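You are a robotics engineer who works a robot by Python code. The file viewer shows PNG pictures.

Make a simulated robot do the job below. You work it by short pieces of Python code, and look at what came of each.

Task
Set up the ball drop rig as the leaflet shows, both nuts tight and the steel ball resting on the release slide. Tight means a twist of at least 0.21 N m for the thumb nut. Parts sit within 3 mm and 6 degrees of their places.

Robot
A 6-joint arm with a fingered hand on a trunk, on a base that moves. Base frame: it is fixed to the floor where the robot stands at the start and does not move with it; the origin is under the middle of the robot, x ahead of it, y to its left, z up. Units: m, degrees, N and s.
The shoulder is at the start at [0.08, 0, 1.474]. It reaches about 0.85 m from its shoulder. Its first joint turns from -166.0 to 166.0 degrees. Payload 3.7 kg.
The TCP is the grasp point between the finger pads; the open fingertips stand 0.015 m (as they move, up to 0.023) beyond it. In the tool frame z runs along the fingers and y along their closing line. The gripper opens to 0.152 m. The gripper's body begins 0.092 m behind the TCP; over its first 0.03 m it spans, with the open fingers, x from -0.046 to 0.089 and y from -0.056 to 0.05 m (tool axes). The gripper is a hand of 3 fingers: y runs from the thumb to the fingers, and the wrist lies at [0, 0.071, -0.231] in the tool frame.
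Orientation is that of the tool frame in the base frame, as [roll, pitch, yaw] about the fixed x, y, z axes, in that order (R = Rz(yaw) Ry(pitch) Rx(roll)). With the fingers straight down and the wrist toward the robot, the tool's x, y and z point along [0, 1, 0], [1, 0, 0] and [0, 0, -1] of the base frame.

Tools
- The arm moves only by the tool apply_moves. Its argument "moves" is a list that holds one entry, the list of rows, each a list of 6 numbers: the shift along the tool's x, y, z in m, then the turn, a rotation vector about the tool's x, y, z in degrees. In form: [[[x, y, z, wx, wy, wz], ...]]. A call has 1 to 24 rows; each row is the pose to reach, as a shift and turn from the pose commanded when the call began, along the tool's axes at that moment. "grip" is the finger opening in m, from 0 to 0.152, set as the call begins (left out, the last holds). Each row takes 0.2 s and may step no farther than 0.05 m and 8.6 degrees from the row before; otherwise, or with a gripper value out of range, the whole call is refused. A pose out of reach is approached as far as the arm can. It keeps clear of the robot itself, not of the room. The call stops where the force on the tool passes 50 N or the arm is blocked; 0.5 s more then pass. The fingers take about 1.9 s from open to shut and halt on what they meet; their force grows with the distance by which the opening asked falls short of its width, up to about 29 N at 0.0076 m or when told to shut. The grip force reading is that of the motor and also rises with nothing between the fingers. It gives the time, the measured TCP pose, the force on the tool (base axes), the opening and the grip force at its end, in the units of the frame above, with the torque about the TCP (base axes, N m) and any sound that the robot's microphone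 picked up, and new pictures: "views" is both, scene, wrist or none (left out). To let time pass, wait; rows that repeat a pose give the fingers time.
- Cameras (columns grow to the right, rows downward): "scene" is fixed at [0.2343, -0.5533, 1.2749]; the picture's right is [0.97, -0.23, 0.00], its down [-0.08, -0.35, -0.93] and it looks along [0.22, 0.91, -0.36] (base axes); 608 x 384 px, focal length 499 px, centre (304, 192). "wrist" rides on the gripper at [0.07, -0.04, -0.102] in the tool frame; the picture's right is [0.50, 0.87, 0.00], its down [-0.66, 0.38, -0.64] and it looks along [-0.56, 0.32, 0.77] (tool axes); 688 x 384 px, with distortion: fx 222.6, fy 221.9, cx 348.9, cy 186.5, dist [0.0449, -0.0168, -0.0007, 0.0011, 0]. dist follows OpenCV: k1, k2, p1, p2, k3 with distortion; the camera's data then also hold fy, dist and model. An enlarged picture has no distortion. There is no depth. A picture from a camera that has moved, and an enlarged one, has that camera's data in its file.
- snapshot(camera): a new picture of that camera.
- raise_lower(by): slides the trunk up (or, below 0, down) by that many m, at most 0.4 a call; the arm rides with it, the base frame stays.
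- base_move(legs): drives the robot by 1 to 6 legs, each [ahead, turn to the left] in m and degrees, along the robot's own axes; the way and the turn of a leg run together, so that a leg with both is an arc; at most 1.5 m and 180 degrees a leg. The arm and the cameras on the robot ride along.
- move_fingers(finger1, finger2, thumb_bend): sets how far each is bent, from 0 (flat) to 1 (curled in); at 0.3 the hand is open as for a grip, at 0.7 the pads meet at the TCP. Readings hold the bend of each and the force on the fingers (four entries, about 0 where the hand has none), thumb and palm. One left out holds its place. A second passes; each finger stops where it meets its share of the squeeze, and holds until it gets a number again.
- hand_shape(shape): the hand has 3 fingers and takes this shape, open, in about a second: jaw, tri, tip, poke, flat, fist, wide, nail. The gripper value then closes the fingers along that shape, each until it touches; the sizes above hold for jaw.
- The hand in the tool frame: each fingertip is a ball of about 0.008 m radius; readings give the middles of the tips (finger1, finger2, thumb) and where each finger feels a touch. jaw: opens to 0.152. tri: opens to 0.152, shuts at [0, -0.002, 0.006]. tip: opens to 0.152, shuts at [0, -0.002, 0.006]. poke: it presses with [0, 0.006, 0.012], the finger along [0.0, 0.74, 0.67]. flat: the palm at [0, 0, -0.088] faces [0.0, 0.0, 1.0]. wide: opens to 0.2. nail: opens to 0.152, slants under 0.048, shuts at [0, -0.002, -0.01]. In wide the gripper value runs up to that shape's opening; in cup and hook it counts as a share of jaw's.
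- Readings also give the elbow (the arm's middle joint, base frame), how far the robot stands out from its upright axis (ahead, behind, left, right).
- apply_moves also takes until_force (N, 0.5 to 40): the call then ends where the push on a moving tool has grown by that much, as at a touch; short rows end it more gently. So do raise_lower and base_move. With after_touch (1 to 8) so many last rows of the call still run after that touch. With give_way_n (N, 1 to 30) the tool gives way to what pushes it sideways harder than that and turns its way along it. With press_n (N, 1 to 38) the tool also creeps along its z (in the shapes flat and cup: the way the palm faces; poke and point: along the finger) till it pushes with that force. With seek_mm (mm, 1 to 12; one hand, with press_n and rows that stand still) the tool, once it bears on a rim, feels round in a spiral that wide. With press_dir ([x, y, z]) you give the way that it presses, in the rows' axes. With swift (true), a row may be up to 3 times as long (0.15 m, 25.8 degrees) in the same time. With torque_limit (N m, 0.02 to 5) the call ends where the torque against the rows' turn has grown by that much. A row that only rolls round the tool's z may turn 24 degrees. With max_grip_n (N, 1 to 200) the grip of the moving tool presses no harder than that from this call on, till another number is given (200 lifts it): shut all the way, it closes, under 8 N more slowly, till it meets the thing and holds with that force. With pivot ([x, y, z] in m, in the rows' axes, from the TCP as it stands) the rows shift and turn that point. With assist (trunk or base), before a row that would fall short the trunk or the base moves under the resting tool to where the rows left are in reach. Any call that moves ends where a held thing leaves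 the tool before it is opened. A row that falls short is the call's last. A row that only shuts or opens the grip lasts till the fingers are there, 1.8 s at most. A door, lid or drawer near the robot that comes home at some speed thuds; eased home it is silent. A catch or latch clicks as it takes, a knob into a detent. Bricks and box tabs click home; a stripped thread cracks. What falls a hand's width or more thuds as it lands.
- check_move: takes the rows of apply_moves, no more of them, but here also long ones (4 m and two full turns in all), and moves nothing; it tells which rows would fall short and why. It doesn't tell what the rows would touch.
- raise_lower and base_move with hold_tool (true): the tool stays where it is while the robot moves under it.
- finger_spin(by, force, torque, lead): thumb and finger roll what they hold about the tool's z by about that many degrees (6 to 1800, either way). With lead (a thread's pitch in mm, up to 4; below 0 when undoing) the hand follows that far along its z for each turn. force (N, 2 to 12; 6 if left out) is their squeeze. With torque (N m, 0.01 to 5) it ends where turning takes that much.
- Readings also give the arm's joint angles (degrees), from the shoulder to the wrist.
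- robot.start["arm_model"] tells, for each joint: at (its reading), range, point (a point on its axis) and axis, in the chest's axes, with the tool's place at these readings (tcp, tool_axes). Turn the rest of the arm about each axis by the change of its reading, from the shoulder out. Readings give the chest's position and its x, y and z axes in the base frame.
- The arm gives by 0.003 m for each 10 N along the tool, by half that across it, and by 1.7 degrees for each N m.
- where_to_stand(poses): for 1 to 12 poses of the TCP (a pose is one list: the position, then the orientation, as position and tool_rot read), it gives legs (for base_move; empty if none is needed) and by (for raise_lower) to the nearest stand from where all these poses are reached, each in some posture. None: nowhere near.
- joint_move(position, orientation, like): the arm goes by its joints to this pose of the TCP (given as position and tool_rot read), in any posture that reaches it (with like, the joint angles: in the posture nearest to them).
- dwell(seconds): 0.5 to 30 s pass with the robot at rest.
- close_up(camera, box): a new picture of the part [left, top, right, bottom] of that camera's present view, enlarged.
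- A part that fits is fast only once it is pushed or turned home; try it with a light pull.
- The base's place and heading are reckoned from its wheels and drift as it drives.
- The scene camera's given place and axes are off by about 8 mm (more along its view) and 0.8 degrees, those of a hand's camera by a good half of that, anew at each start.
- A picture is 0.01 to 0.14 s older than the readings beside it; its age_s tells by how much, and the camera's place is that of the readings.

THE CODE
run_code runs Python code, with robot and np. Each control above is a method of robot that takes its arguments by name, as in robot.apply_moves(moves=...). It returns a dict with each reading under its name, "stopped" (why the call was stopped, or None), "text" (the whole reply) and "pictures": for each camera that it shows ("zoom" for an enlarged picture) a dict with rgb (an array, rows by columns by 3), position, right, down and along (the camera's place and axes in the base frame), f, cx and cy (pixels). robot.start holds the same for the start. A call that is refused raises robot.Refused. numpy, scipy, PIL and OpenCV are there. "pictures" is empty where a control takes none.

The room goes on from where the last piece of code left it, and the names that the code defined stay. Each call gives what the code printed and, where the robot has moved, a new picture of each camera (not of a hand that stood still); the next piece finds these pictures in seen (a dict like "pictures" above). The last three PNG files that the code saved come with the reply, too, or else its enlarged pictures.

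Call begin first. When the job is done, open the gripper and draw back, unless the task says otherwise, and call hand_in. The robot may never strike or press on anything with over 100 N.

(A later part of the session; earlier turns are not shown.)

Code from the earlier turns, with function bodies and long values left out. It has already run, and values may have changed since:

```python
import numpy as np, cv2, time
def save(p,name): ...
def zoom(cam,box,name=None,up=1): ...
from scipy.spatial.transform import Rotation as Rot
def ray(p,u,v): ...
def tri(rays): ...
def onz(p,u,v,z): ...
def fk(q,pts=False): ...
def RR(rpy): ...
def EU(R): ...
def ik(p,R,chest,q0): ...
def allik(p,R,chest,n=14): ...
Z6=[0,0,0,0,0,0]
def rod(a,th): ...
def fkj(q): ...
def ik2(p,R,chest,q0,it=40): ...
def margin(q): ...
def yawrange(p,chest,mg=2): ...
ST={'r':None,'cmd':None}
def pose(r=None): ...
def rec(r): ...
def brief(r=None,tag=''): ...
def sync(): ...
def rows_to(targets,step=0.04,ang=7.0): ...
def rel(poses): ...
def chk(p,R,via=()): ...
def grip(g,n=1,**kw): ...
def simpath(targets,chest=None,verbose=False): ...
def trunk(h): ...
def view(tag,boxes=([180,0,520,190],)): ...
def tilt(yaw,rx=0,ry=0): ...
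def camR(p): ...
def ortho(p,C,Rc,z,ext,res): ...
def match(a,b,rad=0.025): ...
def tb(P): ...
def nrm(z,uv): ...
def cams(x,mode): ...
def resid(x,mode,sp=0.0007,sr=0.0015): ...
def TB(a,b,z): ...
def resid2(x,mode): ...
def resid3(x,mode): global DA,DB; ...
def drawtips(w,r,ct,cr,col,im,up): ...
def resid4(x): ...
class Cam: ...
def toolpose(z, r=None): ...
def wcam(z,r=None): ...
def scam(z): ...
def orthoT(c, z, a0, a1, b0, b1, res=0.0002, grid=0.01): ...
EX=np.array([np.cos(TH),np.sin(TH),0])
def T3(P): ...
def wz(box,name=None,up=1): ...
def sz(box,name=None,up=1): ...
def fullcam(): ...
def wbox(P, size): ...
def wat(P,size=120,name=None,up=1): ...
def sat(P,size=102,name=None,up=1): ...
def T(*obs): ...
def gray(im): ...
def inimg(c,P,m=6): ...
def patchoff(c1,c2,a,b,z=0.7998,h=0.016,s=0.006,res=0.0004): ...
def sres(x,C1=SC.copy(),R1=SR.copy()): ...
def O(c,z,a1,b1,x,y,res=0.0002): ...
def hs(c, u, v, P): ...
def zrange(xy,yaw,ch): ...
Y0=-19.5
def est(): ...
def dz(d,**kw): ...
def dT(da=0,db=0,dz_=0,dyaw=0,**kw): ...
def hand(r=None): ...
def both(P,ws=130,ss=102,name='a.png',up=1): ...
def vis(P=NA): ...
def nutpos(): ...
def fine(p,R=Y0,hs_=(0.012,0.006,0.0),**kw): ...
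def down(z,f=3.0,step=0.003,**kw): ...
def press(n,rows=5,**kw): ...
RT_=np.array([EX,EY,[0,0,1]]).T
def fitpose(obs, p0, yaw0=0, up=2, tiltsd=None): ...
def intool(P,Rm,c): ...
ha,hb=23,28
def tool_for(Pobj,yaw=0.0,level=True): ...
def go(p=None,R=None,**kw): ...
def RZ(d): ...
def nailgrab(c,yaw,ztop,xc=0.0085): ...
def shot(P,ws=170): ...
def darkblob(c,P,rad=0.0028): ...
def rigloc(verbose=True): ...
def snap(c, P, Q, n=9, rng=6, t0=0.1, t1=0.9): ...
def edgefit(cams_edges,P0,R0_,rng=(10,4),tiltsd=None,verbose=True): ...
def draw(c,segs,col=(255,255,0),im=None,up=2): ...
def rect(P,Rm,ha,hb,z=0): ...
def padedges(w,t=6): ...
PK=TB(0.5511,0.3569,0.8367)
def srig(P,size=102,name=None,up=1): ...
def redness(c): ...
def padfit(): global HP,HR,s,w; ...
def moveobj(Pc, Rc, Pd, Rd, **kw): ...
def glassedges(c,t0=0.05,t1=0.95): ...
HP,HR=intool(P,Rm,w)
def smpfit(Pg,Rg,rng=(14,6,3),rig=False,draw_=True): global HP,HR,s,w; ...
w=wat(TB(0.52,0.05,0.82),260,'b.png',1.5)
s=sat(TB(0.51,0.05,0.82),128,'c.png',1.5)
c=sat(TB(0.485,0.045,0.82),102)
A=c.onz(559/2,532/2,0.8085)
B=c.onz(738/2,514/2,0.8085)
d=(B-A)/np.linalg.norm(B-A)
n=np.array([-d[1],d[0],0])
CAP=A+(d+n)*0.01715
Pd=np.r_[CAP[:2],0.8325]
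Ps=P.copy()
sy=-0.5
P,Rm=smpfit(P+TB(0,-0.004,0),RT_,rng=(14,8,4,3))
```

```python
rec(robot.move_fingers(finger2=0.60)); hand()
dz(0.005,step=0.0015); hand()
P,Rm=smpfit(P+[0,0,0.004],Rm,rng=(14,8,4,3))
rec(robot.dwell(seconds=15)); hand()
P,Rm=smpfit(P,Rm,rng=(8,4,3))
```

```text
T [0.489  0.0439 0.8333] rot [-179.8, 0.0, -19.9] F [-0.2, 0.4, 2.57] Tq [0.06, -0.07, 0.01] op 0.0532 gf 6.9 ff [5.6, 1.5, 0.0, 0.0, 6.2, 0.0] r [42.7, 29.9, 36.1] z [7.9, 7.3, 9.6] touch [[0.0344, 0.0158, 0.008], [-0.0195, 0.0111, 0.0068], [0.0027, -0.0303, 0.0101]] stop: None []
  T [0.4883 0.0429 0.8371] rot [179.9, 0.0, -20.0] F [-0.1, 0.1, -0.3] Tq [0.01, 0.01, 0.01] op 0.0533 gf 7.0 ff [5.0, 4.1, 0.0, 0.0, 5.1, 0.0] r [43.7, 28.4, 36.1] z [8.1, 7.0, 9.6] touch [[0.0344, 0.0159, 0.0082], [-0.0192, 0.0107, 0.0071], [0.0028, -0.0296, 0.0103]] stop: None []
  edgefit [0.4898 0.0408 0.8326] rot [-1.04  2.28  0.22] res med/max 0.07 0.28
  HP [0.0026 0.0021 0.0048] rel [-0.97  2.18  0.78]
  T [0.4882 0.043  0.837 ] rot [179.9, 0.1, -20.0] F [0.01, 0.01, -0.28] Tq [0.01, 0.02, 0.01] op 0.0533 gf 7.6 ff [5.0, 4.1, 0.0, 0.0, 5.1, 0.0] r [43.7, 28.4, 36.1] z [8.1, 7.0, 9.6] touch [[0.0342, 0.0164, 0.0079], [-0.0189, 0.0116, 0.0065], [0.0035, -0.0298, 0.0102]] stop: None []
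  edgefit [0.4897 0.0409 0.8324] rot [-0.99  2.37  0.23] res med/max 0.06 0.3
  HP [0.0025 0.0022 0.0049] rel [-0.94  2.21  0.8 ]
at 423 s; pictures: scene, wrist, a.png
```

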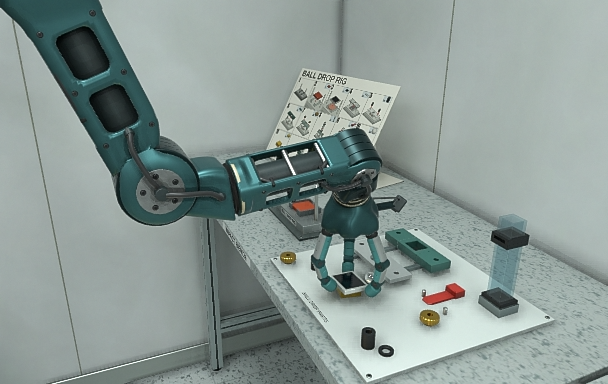

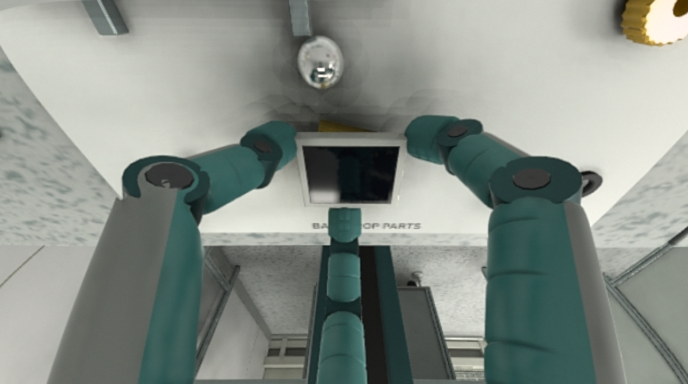

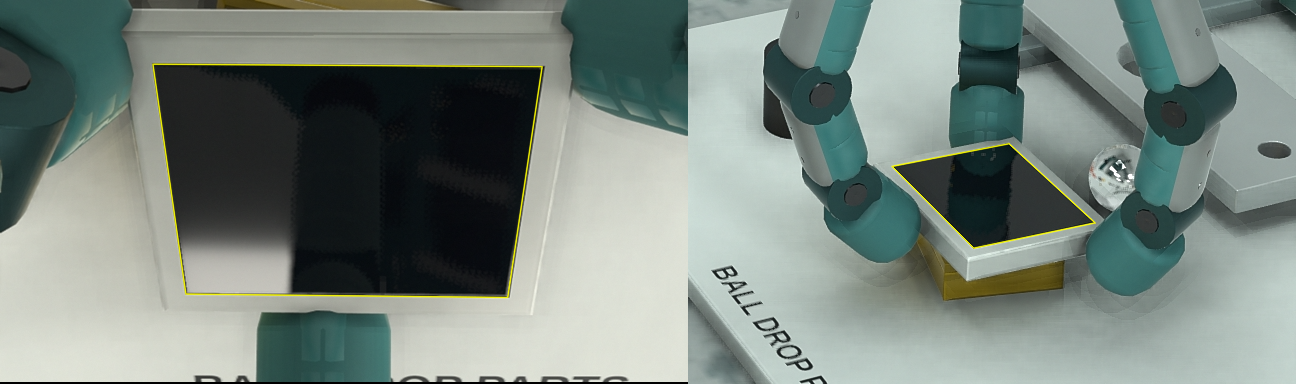

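```python
Rt=RR([180,0,Y0-0.75])
go(np.r_[ST['cmd'][0][:2],0.865],Rt,step=0.004)
go(TB(0.48,0.26,0.865),Rt,step=0.008); hand()
trunk(1.335); hand()
go(TB(0.48,0.26,0.932),Rt,step=0.006)
pt,_=tool_for(PK+[0,0,0.025],0,False)
go(np.r_[pt[:2],0.932],Rt,step=0.007); hand()
r=go(pt+[0,0,0.012],Rt,step=0.005,until_force=3); hand(); assert not r['stopped']
fine(pt,Rt,hs_=(0.008,0.004,0.001),step=0.004); hand()
P,Rm=smpfit(ST['cmd'][0]+ST['cmd'][1]@HP,ST['cmd'][1]@HR,rng=(14,8,4,3),rig=True); print((T3(P-PK)*1000).round(2))
```

```text
T [0.4805 0.2596 0.8635] rot [179.8, 0.1, -20.0] F [-0.5, 0.8, 0.5] Tq [0.05, 0.0, 0.0] op 0.0533 gf 7.2 ff [5.0, 3.9, 0.1, 0.1, 5.2, 0.0] r [43.7, 28.4, 36.1] z [8.1, 7.0, 9.6] touch [[0.034, 0.0166, 0.0089], [-0.0186, 0.0113, 0.0071], [0.0032, -0.0302, 0.0097]] stop: None []
trunk [0.0009, 0.0005, 1.3354] None moved [ 0.0015 -0.0014 -0.0002]
  T [0.4812 0.2583 0.8648] rot [-180.0, 0.0, -20.0] F [-0.7, -0.2, 0.2] Tq [0.0, -0.02, 0.01] op 0.0533 gf 7.5 ff [5.0, 3.9, 0.0, 0.0, 5.1, 0.0] r [43.7, 28.4, 36.1] z [8.1, 7.0, 9.6] touch [[0.0346, 0.0153, 0.0077], [-0.0192, 0.0108, 0.0065], [0.0032, -0.0306, 0.0095]] stop: None []
  T [0.5513 0.3611 0.9306] rot [179.8, 0.1, -20.5] F [0.4, -0.5, 0.0] Tq [0.0, -0.01, 0.0] op 0.0533 gf 7.2 ff [5.0, 3.7, 0.0, 0.0, 5.1, 0.0] r [43.7, 28.4, 36.1] z [8.1, 7.0, 9.6] touch [[0.0344, 0.0151, 0.0085], [-0.0206, 0.0111, 0.0075], [0.0027, -0.0302, 0.0096]] stop: None []
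  T [0.5507 0.3599 0.8777] rot [179.8, 0.1, -20.5] F [0.6, -0.1, -0.6] Tq [-0.03, 0.01, -0.03] op 0.0533 gf 6.7 ff [5.0, 3.6, 0.0, 0.1, 5.1, 0.1] r [43.7, 28.4, 36.1] z [8.1, 7.0, 9.6] touch [[0.0346, 0.016, 0.0072], [-0.0188, 0.0116, 0.0077], [0.0025, -0.0303, 0.0105]] stop: None []
  fine off [ 0.4  0.4 -0.7] [-0.16  0.17 -0.28]
  T [0.5505 0.3602 0.8665] rot [179.8, 0.1, -20.5] F [0.3, -0.4, -0.3] Tq [-0.01, 0.02, -0.01] op 0.0533 gf 7.0 ff [5.2, 3.7, 0.0, 0.1, 5.1, 0.0] r [43.7, 28.4, 36.1] z [8.1, 7.0, 9.6] touch [[0.0345, 0.0158, 0.0078], [-0.0185, 0.0108, 0.0075], [0.0027, -0.0299, 0.0102]] stop: None []
  rigloc mm [ 0.51 -0.11 -0.87] yaw 0.03
  edgefit [0.5516 0.3572 0.8614] rot [-0.93  2.63 -0.29] res med/max 0.05 0.31
  HP [0.003  0.0021 0.0049] rel [-0.8   2.48  0.71]
[ 0.55  0.28 24.65]
at 445 s; pictures: scene, wrist, a.png
```

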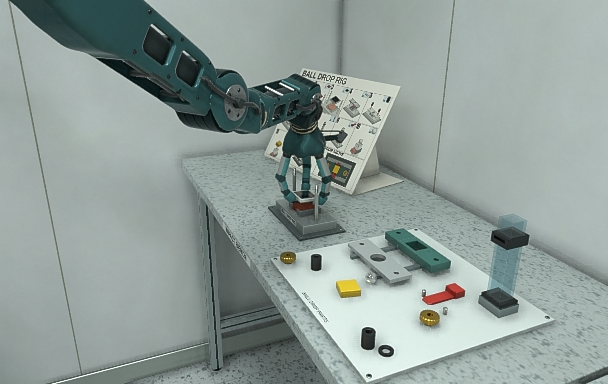

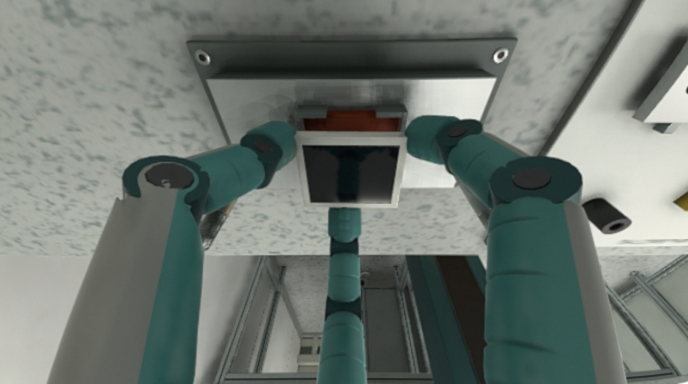

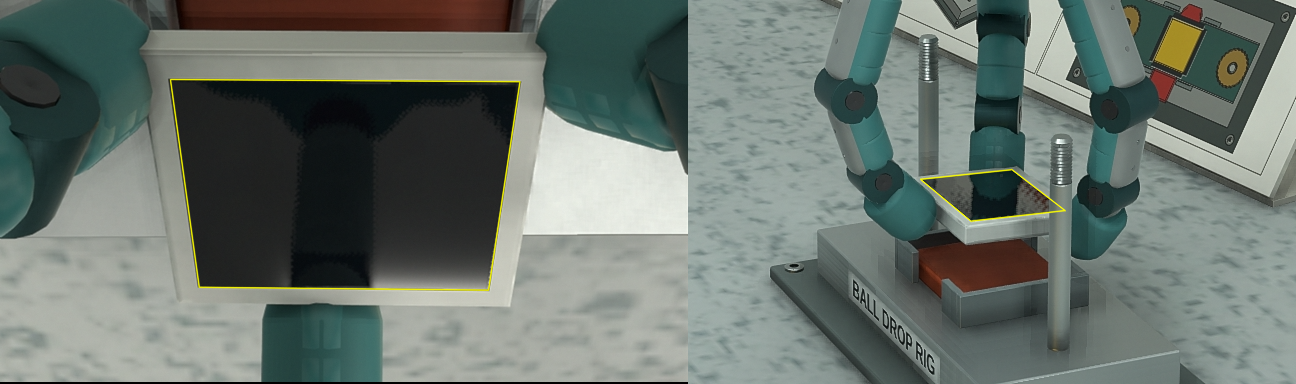

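```python
Rd=RT_@Rot.from_euler('y',-9,degrees=True).as_matrix(); Pd=PK+TB(-0.0011,-0.0001,0.0135)
r=moveobj(P,Rm,Pd+[0,0,0.008],Rd,step=0.002,ang=1.5,until_force=2.5); hand(); assert not r['stopped']
r=dz(-0.008,step=0.001,until_force=1.8,hold=2); hand()
P,Rm=smpfit(ST['cmd'][0]+ST['cmd'][1]@HP,ST['cmd'][1]@HR,rng=(14,8,4,3),rig=True); print((T3(P-PK)*1000).round(2))
im=draw(w,rect(P,Rm,ha,hb)+rect(P,Rm,ha,hb,-7)); save(draw(w,rect(PK,RT_,23.8,28.7)+rect(PK,RT_,26.5,31.5),(0,255,255),im),'a.png')
im=draw(s,rect(P,Rm,ha,hb,-7)); save(draw(s,rect(PK,RT_,23.8,28.7),(0,255,255),im),'b.png')
```

```text
T [0.5478 0.3592 0.8612] rot [-173.1, -9.7, -20.7] F [0.0, 0.0, -0.6] Tq [-0.01, -0.02, 0.01] op 0.0533 gf 6.9 ff [5.1, 3.5, 0.0, 0.0, 5.3, 0.0] r [43.7, 28.4, 36.1] z [8.1, 7.0, 9.6] touch [[0.0334, 0.0157, 0.0083], [-0.018, 0.0107, 0.0063], [0.0029, -0.0297, 0.0102]] stop: None []
  T [0.5486 0.36   0.8559] rot [-173.1, -9.7, -20.7] F [-0.19, -0.42, -0.52] Tq [0.01, -0.02, 0.04] op 0.0533 gf 6.8 ff [5.1, 3.6, 0.1, 0.0, 5.2, 0.0] r [43.7, 28.4, 36.1] z [8.1, 7.0, 9.6] touch [[0.0345, 0.0158, 0.008], [-0.0194, 0.0107, 0.0063], [0.0035, -0.0296, 0.0099]] stop: None []
  rigloc mm [-0.04 -0.08 -0.81] yaw 0.05
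  edgefit [0.5507 0.3568 0.8508] rot [ 0.04 -9.09  0.2 ] res med/max 0.04 0.31
  HP [0.003  0.002  0.0048] rel [-0.92  2.69  0.86]
[-0.38 -0.14 14.12]
at 449 s; pictures: scene, wrist, a.png, b.png
```

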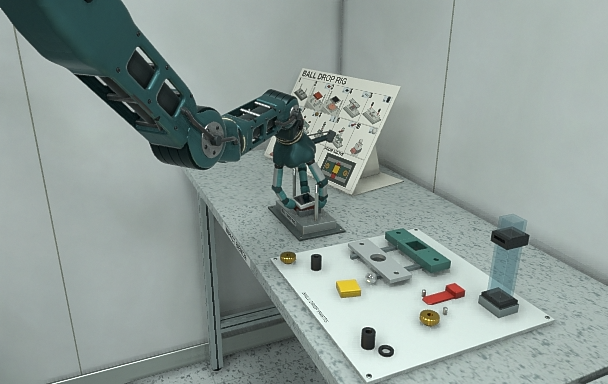

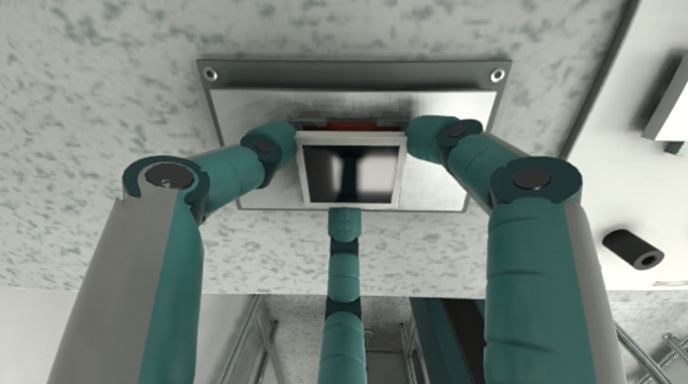

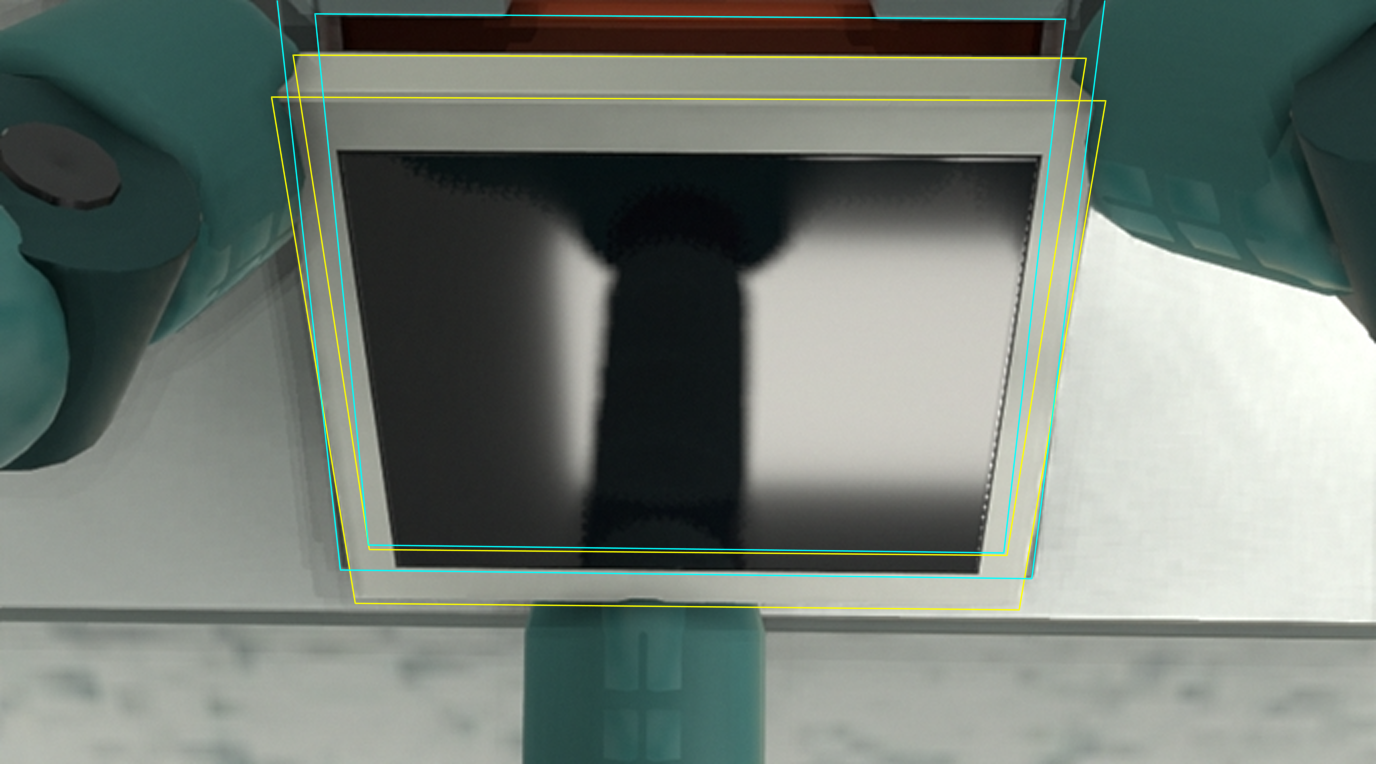

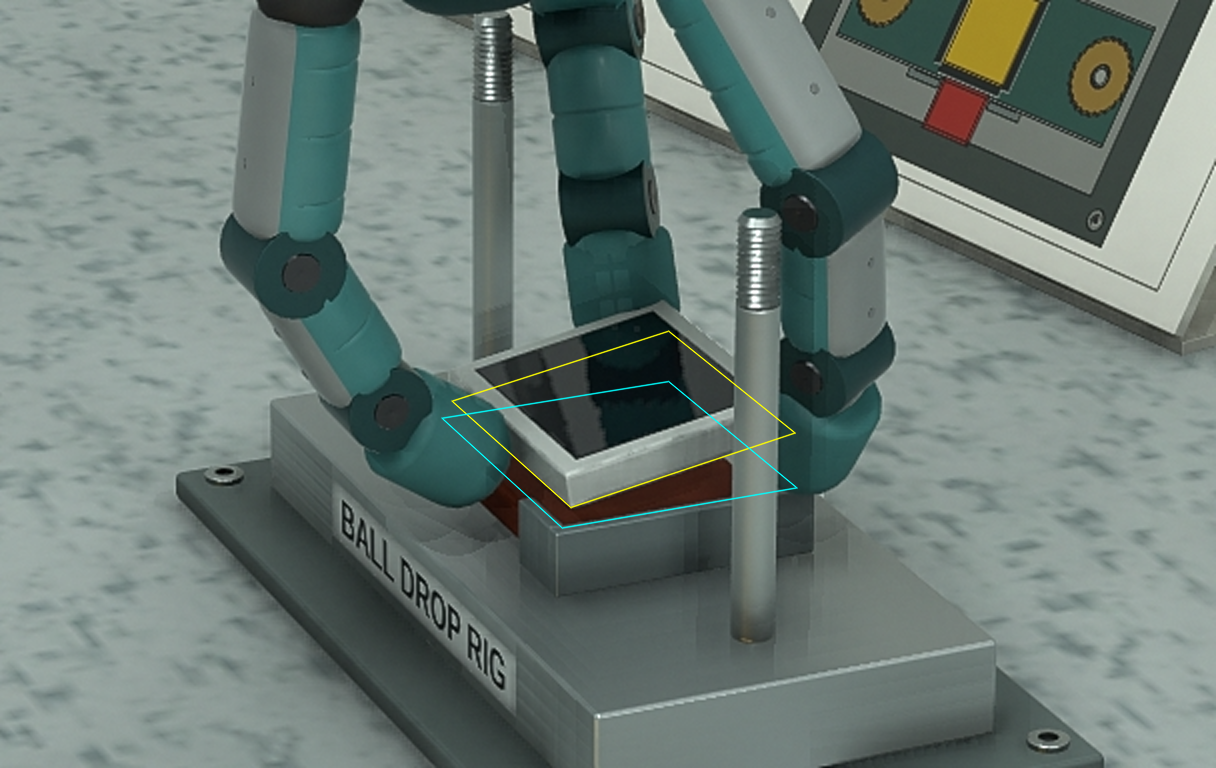

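```python
dT(-0.0005,0,0,dyaw=-0.15,hold=1)
r=down(ST['cmd'][0][2]-0.010,f=1.5,step=0.001); hand()
def show():
    im=draw(w,rect(PK,RT_,23.8,28.7),(0,255,255)); save(im,'a.png')
    im=draw(s,rect(P,Rm,ha,hb,-7)); save(im,'b.png')
pe,Re=est(); P,Rm=smpfit(pe+Re@HP,Re@HR,rng=(14,8,4,3),rig=True); print((T3(P-PK)*1000).round(2)); show()
```

```text
[go] stopped in row 8: the force on the tool changed by as much as was asked; the commanded pose now lies on the row's line, as far along as the tool got []
  T [0.5472 0.3606 0.8492] rot [-173.1, -9.7, -20.7] F [-0.2, -0.4, 1.3] Tq [0.01, -0.01, 0.01] op 0.0533 gf 7.4 ff [5.4, 3.5, 0.1, 0.0, 5.7, 0.0] r [43.7, 28.4, 36.1] z [8.1, 7.0, 9.6] touch [[0.0339, 0.0165, 0.0097], [-0.019, 0.011, 0.0071], [0.003, -0.0316, 0.0112]] stop: stopped in row 8: the force on the tool changed by as much as was asked; the commanded pose now lies on the row's line, as far along as the tool got []
  rigloc mm [ 0.69 -0.32 -0.31] yaw -0.01
  edgefit [0.5501 0.3573 0.8445] rot [ 0.03 -9.07  0.18] res med/max 0.05 0.3
  HP [0.003  0.002  0.0048] rel [-0.91  2.67  0.84]
[-1.    0.37  7.77]
at 452 s; pictures: scene, wrist, a.png, b.png
```

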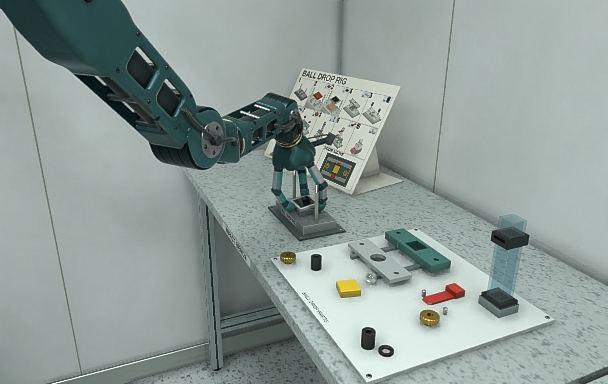

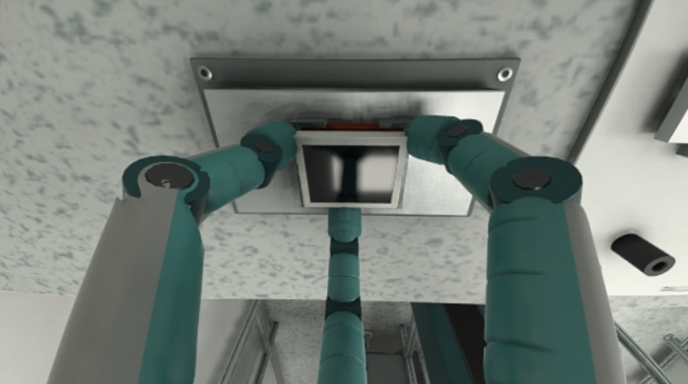

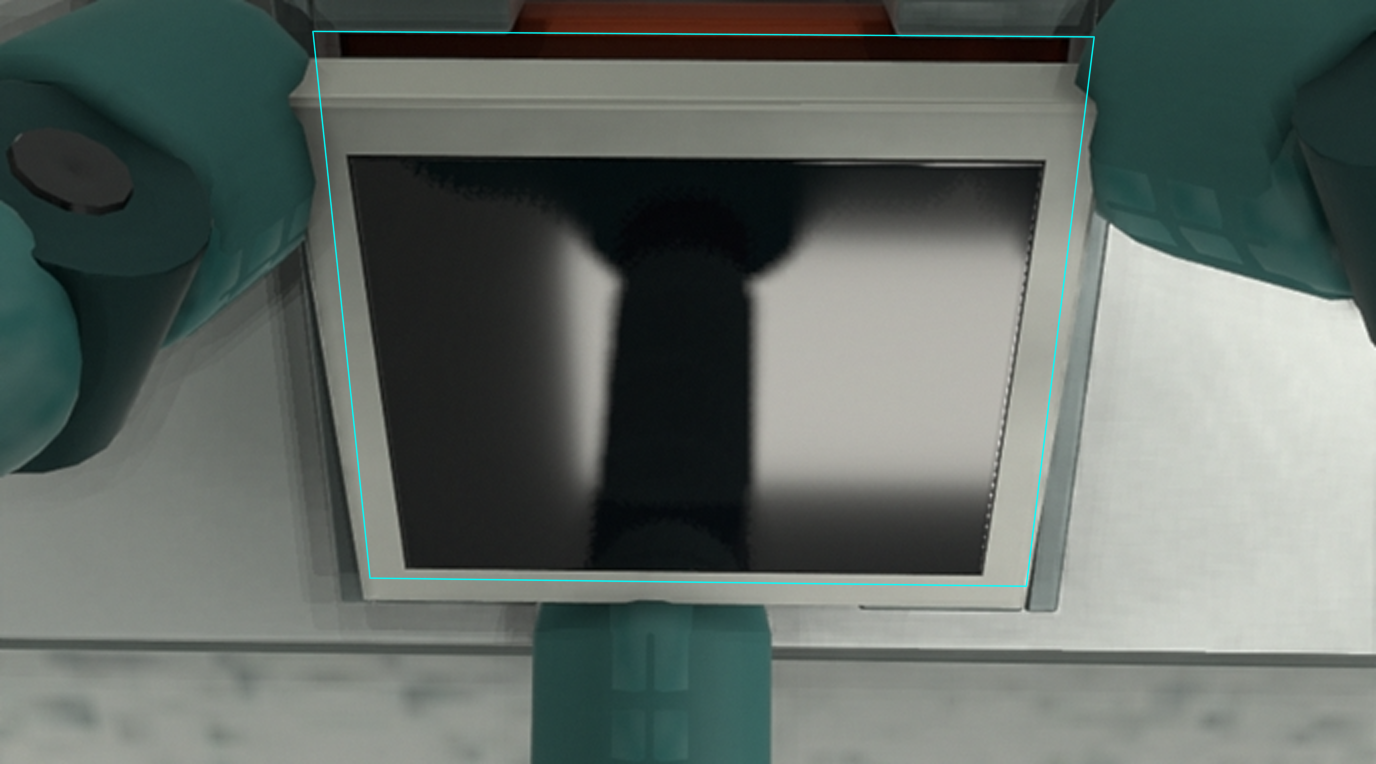

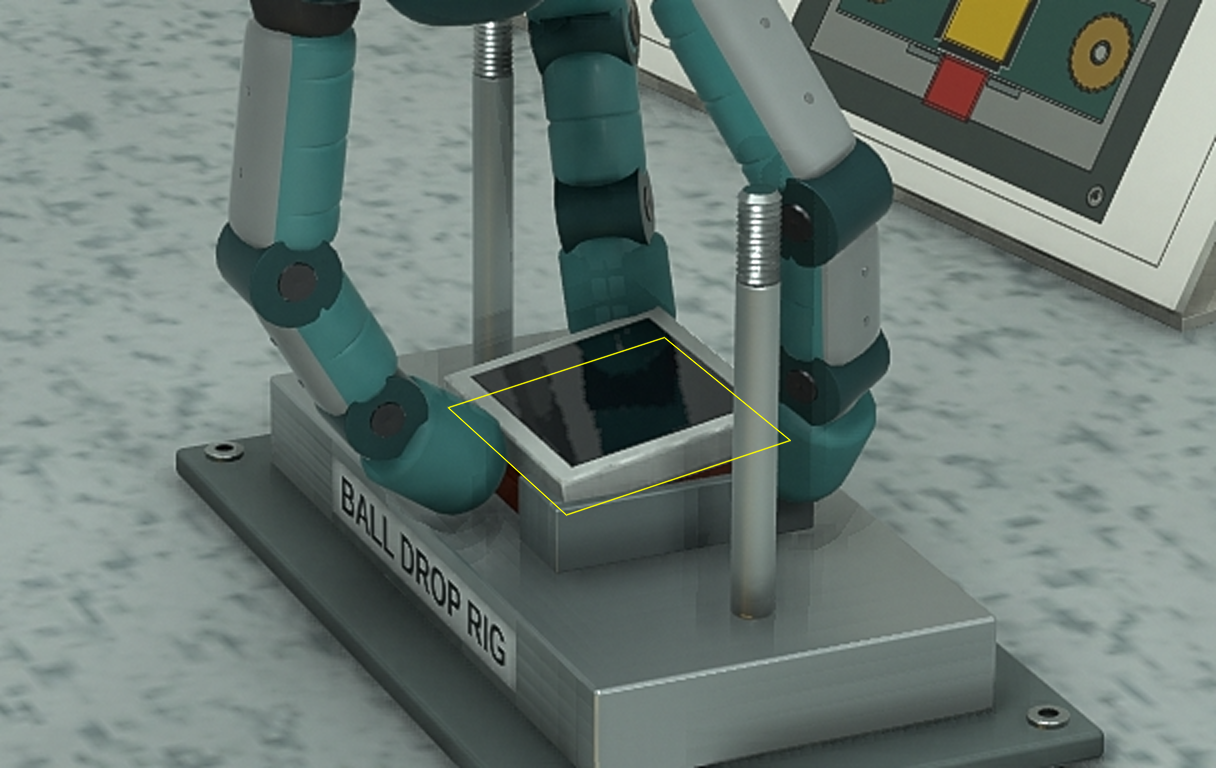

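```python
r=dT(-0.0008,-0.0003,0,hold=2); hand()
rec(robot.move_fingers(finger2=0.555)); hand()
rec(robot.move_fingers(finger1=0.47,thumb_bend=0.49)); rec(robot.dwell(seconds=1)); hand()
dz(0.02,step=0.004); hand()
w,s=both(PK,190,102)
```

```text
T [0.5464 0.3598 0.8486] rot [-173.1, -9.7, -20.7] F [0.36, 0.28, 0.4] Tq [0.05, 0.04, -0.03] op 0.0533 gf 7.5 ff [5.1, 3.5, 0.0, 0.0, 5.9, 0.0] r [43.7, 28.4, 36.1] z [8.1, 7.0, 9.6] touch [[0.0342, 0.0156, 0.0085], [-0.0189, 0.0113, 0.0069], [0.0029, -0.0315, 0.0106]] stop: None []
  T [0.5468 0.3598 0.8486] rot [-173.1, -9.7, -20.7] F [0.98, 0.68, 0.68] Tq [0.05, 0.0, 0.01] op 0.0532 gf 5.6 ff [5.2, 0.0, 0.1, 0.0, 6.2, 0.1] r [42.5, 36.6, 36.1] z [8.3, 7.2, 9.6] touch [[0.0339, 0.0162, 0.0091], None, [0.0034, -0.0312, 0.0115]] stop: None []
  T [0.5463 0.3597 0.8483] rot [-173.1, -9.7, -20.7] F [0.22, 0.04, -0.18] Tq [0.01, 0.02, -0.03] op 0.0722 gf 0.1 ff [0.0, 0.0, 0.1, 0.0, 0.1, 0.0] r [51.6, 35.6, 49.3] z [6.2, 5.1, 6.0] touch None stop: None []
  T [0.5455 0.3595 0.8694] rot [-173.1, -9.7, -20.7] F [0.5, -0.4, 0.3] Tq [-0.02, 0.02, -0.06] op 0.0722 gf 0.0 ff [0.0, 0.0, 0.1, 0.0, 0.1, 0.0] r [51.6, 35.6, 49.3] z [6.2, 5.1, 6.0] touch None stop: None []
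at 457 s; pictures: scene, wrist, a.png
```

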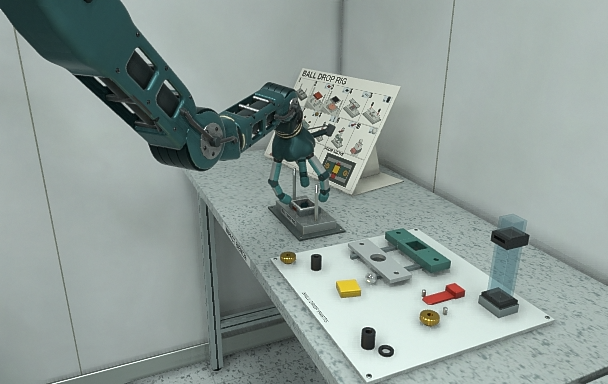

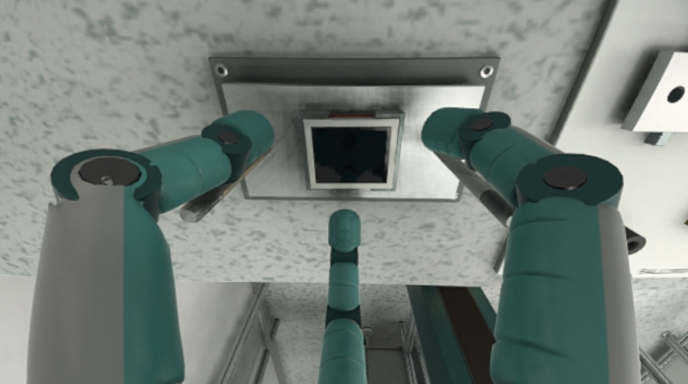

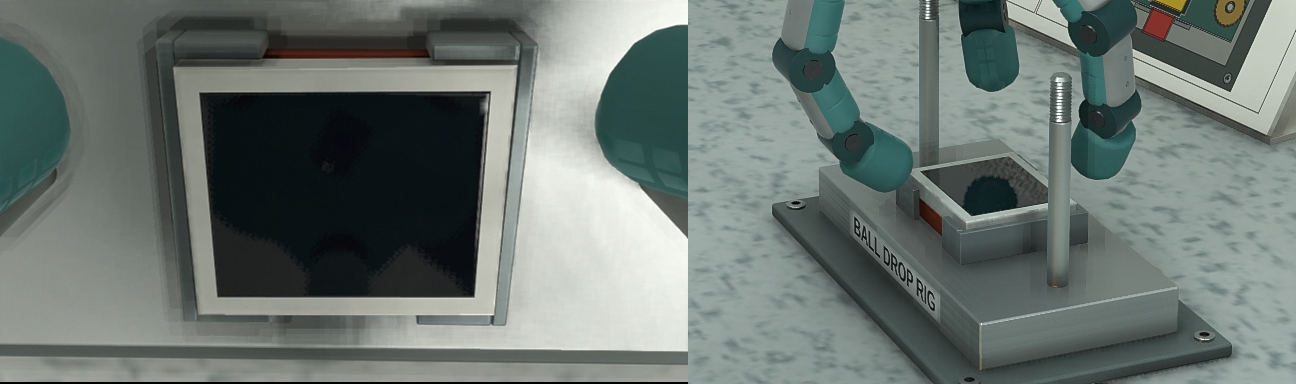

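```python
P,Rm=smpfit(PK+[0,0,0.002],RT_,rng=(14,8,4,3),rig=True); print((T3(P-PK)*1000).round(2))
save(cv2.resize(s.rgb,None,fx=2,fy=2,interpolation=cv2.INTER_CUBIC),'b.png')
```

```text
rigloc mm [ 0.52 -0.07 -0.88] yaw 0.03
  edgefit [0.5513 0.3569 0.8399] rot [-0.    0.32  0.75] res med/max 0.07 0.23
  HP [0.0009 0.0037 0.0294] rel [-0.94 12.08  1.34]
[ 0.15 -0.04  3.23]
at 457 s; pictures: a.png, b.png
```

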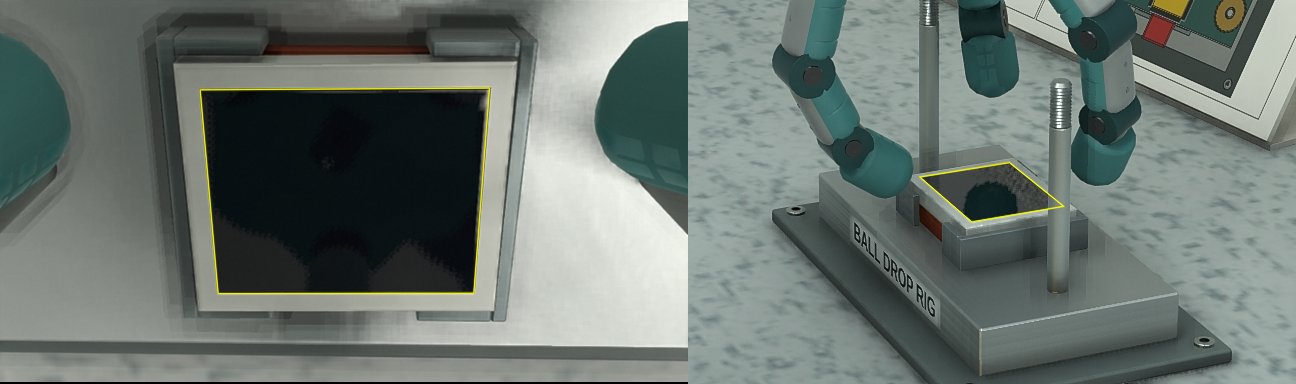

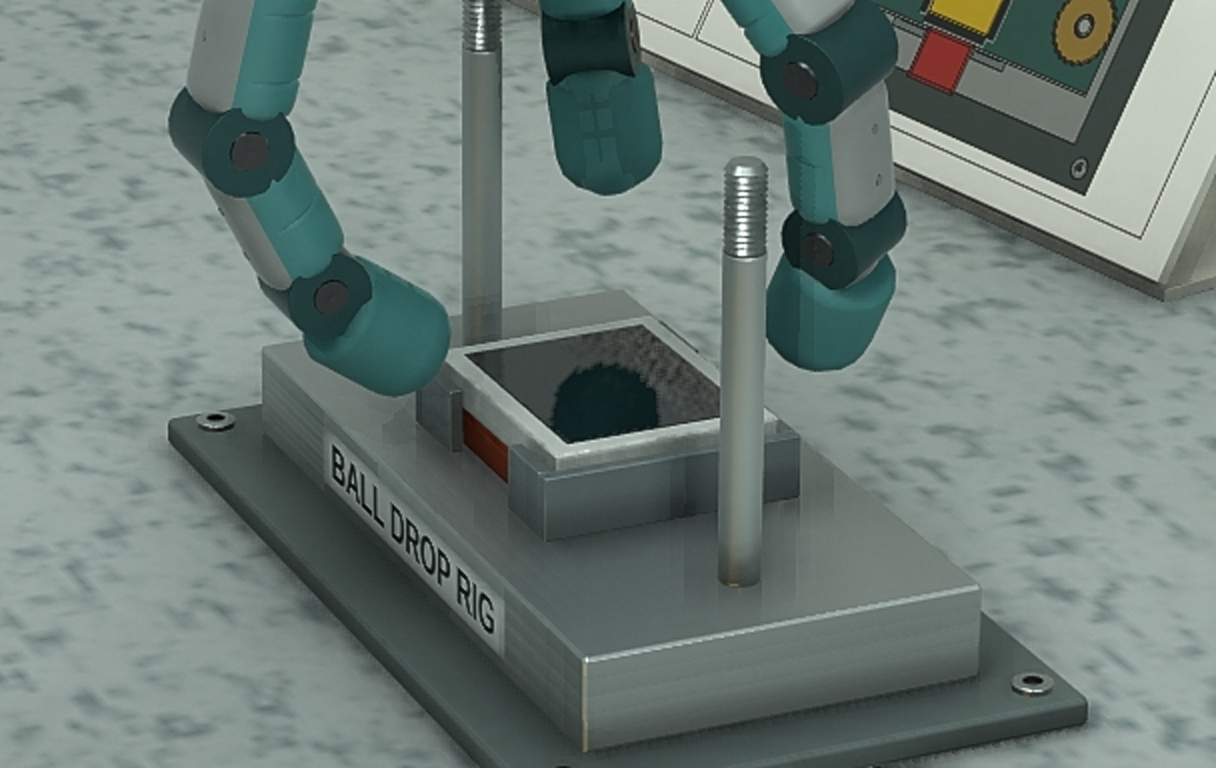

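```python
dz(0.03,step=0.01); go(TB(0.55,0.357,0.94),Y0,step=0.02,ang=4); rec(robot.hand_shape(shape='jaw'))
print(simpath([(TB(0.60,0.104,0.94),Y0),(TB(0.60,0.104,0.90),Y0),(TB(0.66,0.104,0.90),Y0)]))
go(TB(0.60,0.104,0.94),Y0); fine(TB(0.60,0.104,0.89))
wp=wat(TB(0.586,0.104,0.822),300); sp=sat(TB(0.60,0.104,0.822),128,'c.png',2)
save(orthoT(wp,0.8227,0.54,0.63,0.015,0.195,0.00015,0.005),'a.png')
fine(TB(0.665,0.104,0.90))
wb=wat(TB(0.665,0.104,0.83),300)
save(orthoT(wb,0.83,0.62,0.71,0.015,0.195,0.00015,0.005),'b.png')
```

```text
(np.float64(18.9), (array([0.486, 0.425, 0.94 ]), array([-43.,  45.,   0.,  65.,  18., -73., 153.])), array([-16.,  50.,   0.,  45.,  33., -72., 122.]))
  fine off [-0.3  1.3  0.8] [ 0.18  0.25 -0.2 ]
  fine off [ 0.7 -1.3 -0.3] [ 0.1  -0.36  0.3 ]
at 467 s; pictures: scene, wrist, c.png, a.png, b.png
```

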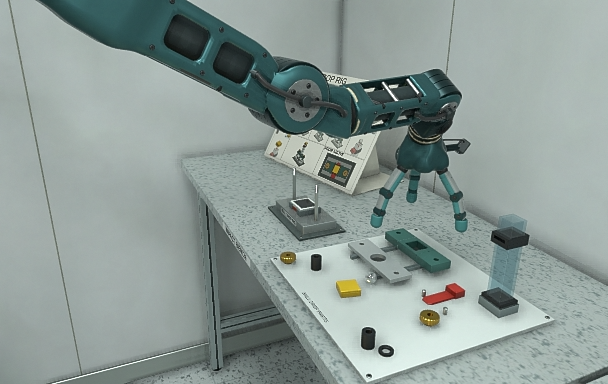

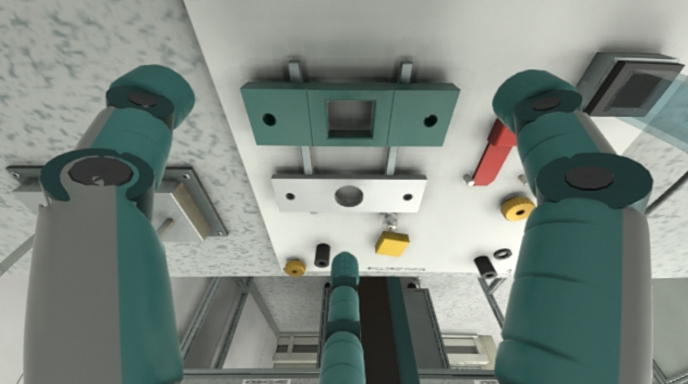

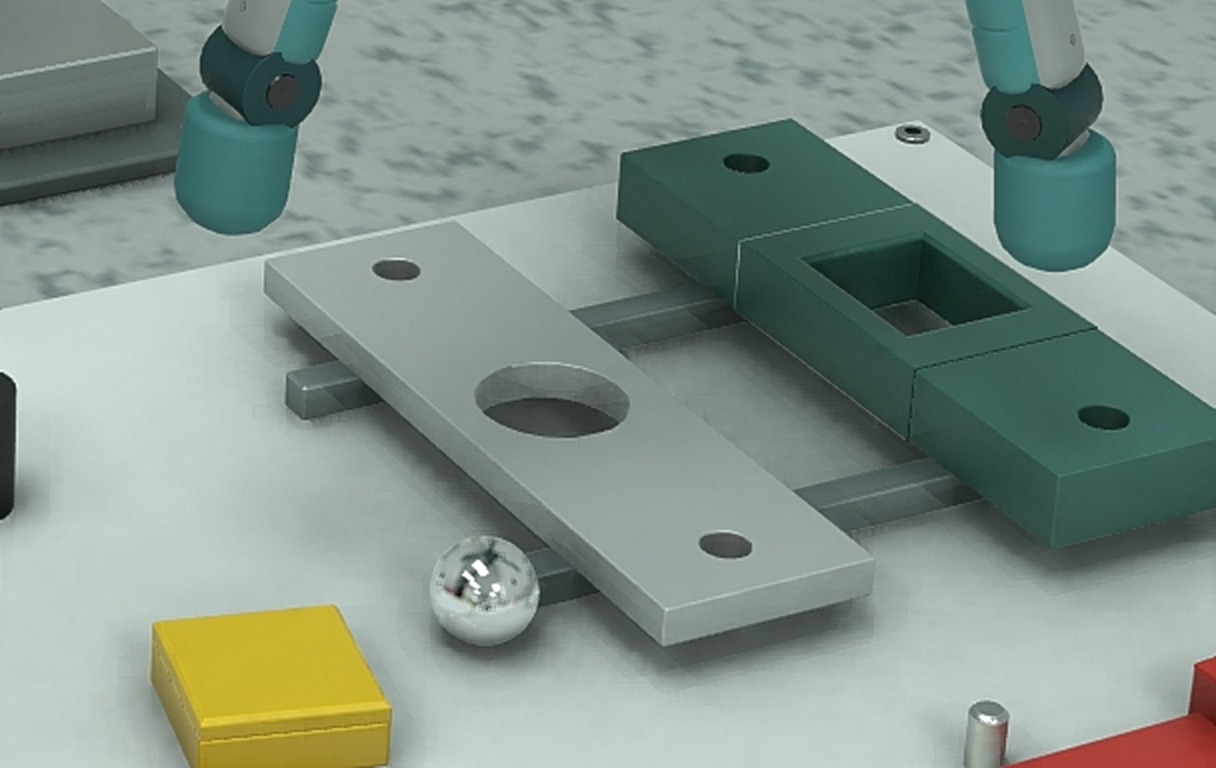

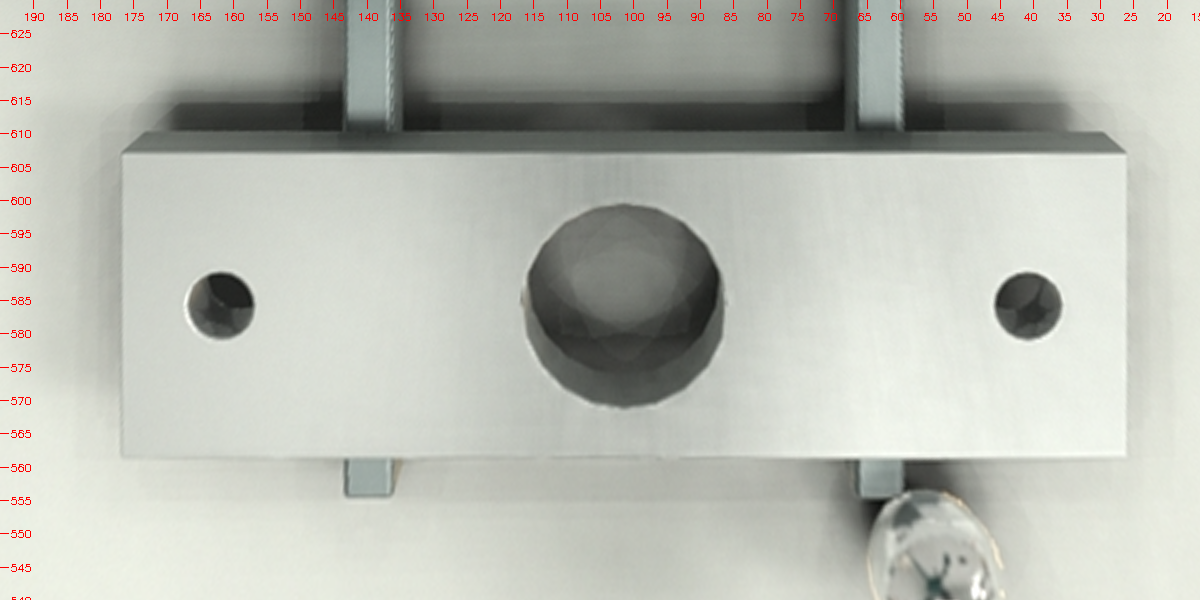

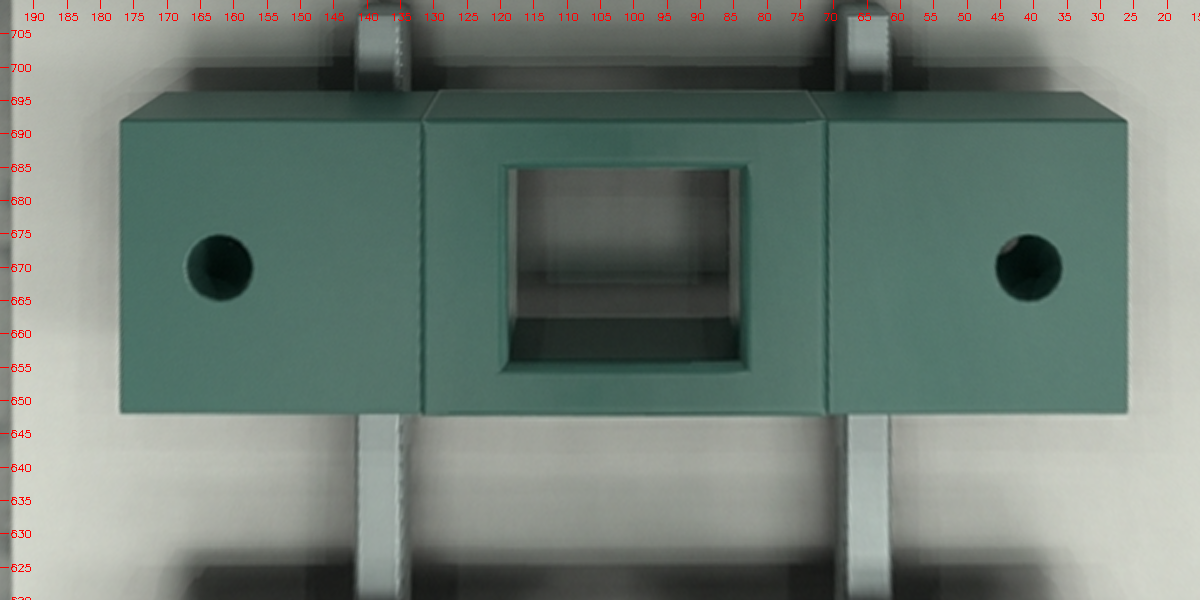

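```python
PLT=TB(0.5848,0.1014,0.8240)
go(TB(0.5833,0.1014,0.89),Y0,grip=0.122)
fine(TB(0.5833,0.1014,0.85)); hand()
r=down(0.8265,f=2,step=0.003); hand()
w,s=both(PLT,330,150)
```

```text
fine off [-0.8 -0.2  0.5] [-0.21  0.12 -0.17]
  T [0.5828 0.1015 0.8494] rot [179.8, 0.0, -19.7] F [-0.2, -0.1, 0.3] Tq [-0.01, 0.02, 0.01] op 0.1208 gf 0.1 ff [0.1, 0.0, 0.0, 0.0, 0.0, 0.0] r [69.4, 69.4, 69.1] z [6.5, 6.2, 5.9] touch None stop: None []
  T [0.5836 0.1023 0.827 ] rot [179.8, -0.1, -19.6] F [-0.4, -0.5, 0.1] Tq [0.01, 0.01, 0.0] op 0.1208 gf 0.1 ff [0.1, 0.1, 0.0, 0.0, 0.1, 0.0] r [69.4, 69.4, 69.1] z [6.5, 6.2, 5.9] touch None stop: None []
at 472 s; pictures: scene, wrist, a.png
```

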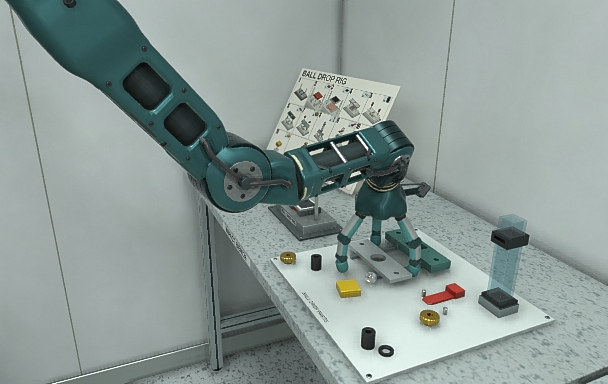

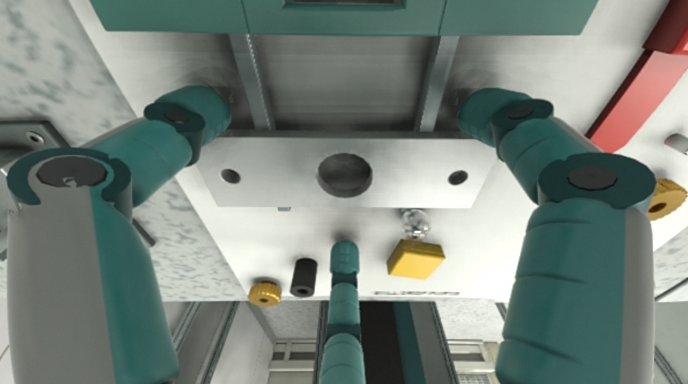

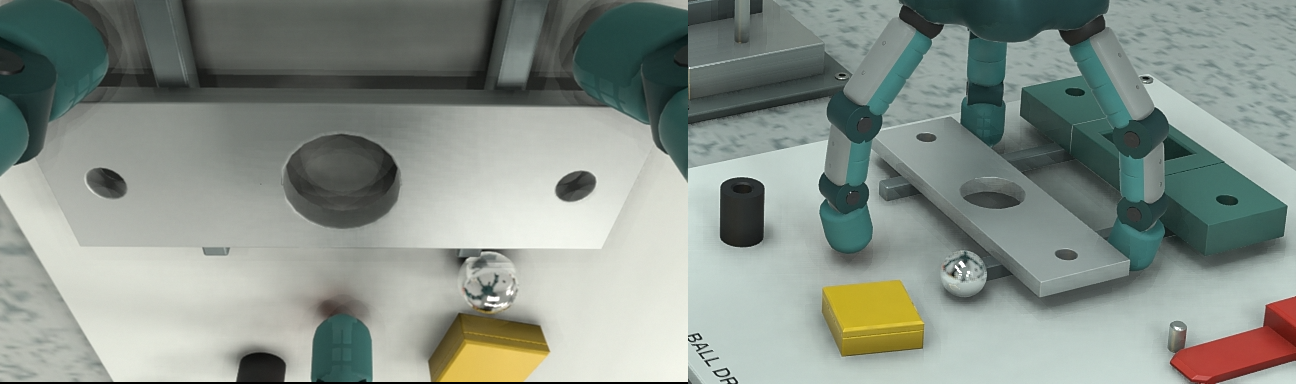

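```python
rec(robot.move_fingers(finger2=0.585)); rec(robot.dwell(seconds=2)); hand()
r=grip(0.0,3,max_grip_n=7); hand(); r=rec(robot.dwell(seconds=1.5)); hand()
w,s=both(PLT,330,150)
```

```text
T [0.5838 0.1021 0.8272] rot [179.7, 0.0, -19.7] F [-0.24, 0.0, 0.04] Tq [-0.02, -0.03, 0.01] op 0.1044 gf 0.0 ff [0.0, 0.0, 0.1, 0.1, 0.0, 0.0] r [69.4, 31.5, 69.1] z [6.5, 6.1, 5.9] touch None stop: None []
  T [0.5839 0.1021 0.8273] rot [179.7, 0.0, -19.6] F [0.38, -0.1, 0.14] Tq [0.01, 0.01, 0.02] op 0.0861 gf 0.0 ff [0.8, 0.7, 0.1, 0.0, 0.3, 0.0] r [60.3, 30.7, 59.1] z [6.2, 7.1, 5.6] touch [[0.0447, 0.0334, 0.0061], [-0.0212, 0.012, 0.0062], [-0.0055, -0.0553, 0.0054]] stop: None []
  T [0.5833 0.1014 0.8268] rot [179.9, -0.1, -19.7] F [0.61, 0.23, 1.23] Tq [0.04, -0.1, 0.0] op 0.0814 gf 7.1 ff [6.0, 6.4, 0.1, 0.0, 5.9, 0.0] r [54.0, 30.6, 54.4] z [5.7, 6.0, 6.5] touch [[0.0431, 0.0282, 0.0092], [-0.0211, 0.0119, 0.0055], [-0.0014, -0.0522, 0.0079]] stop: None []
at 478 s; pictures: scene, wrist, a.png
```

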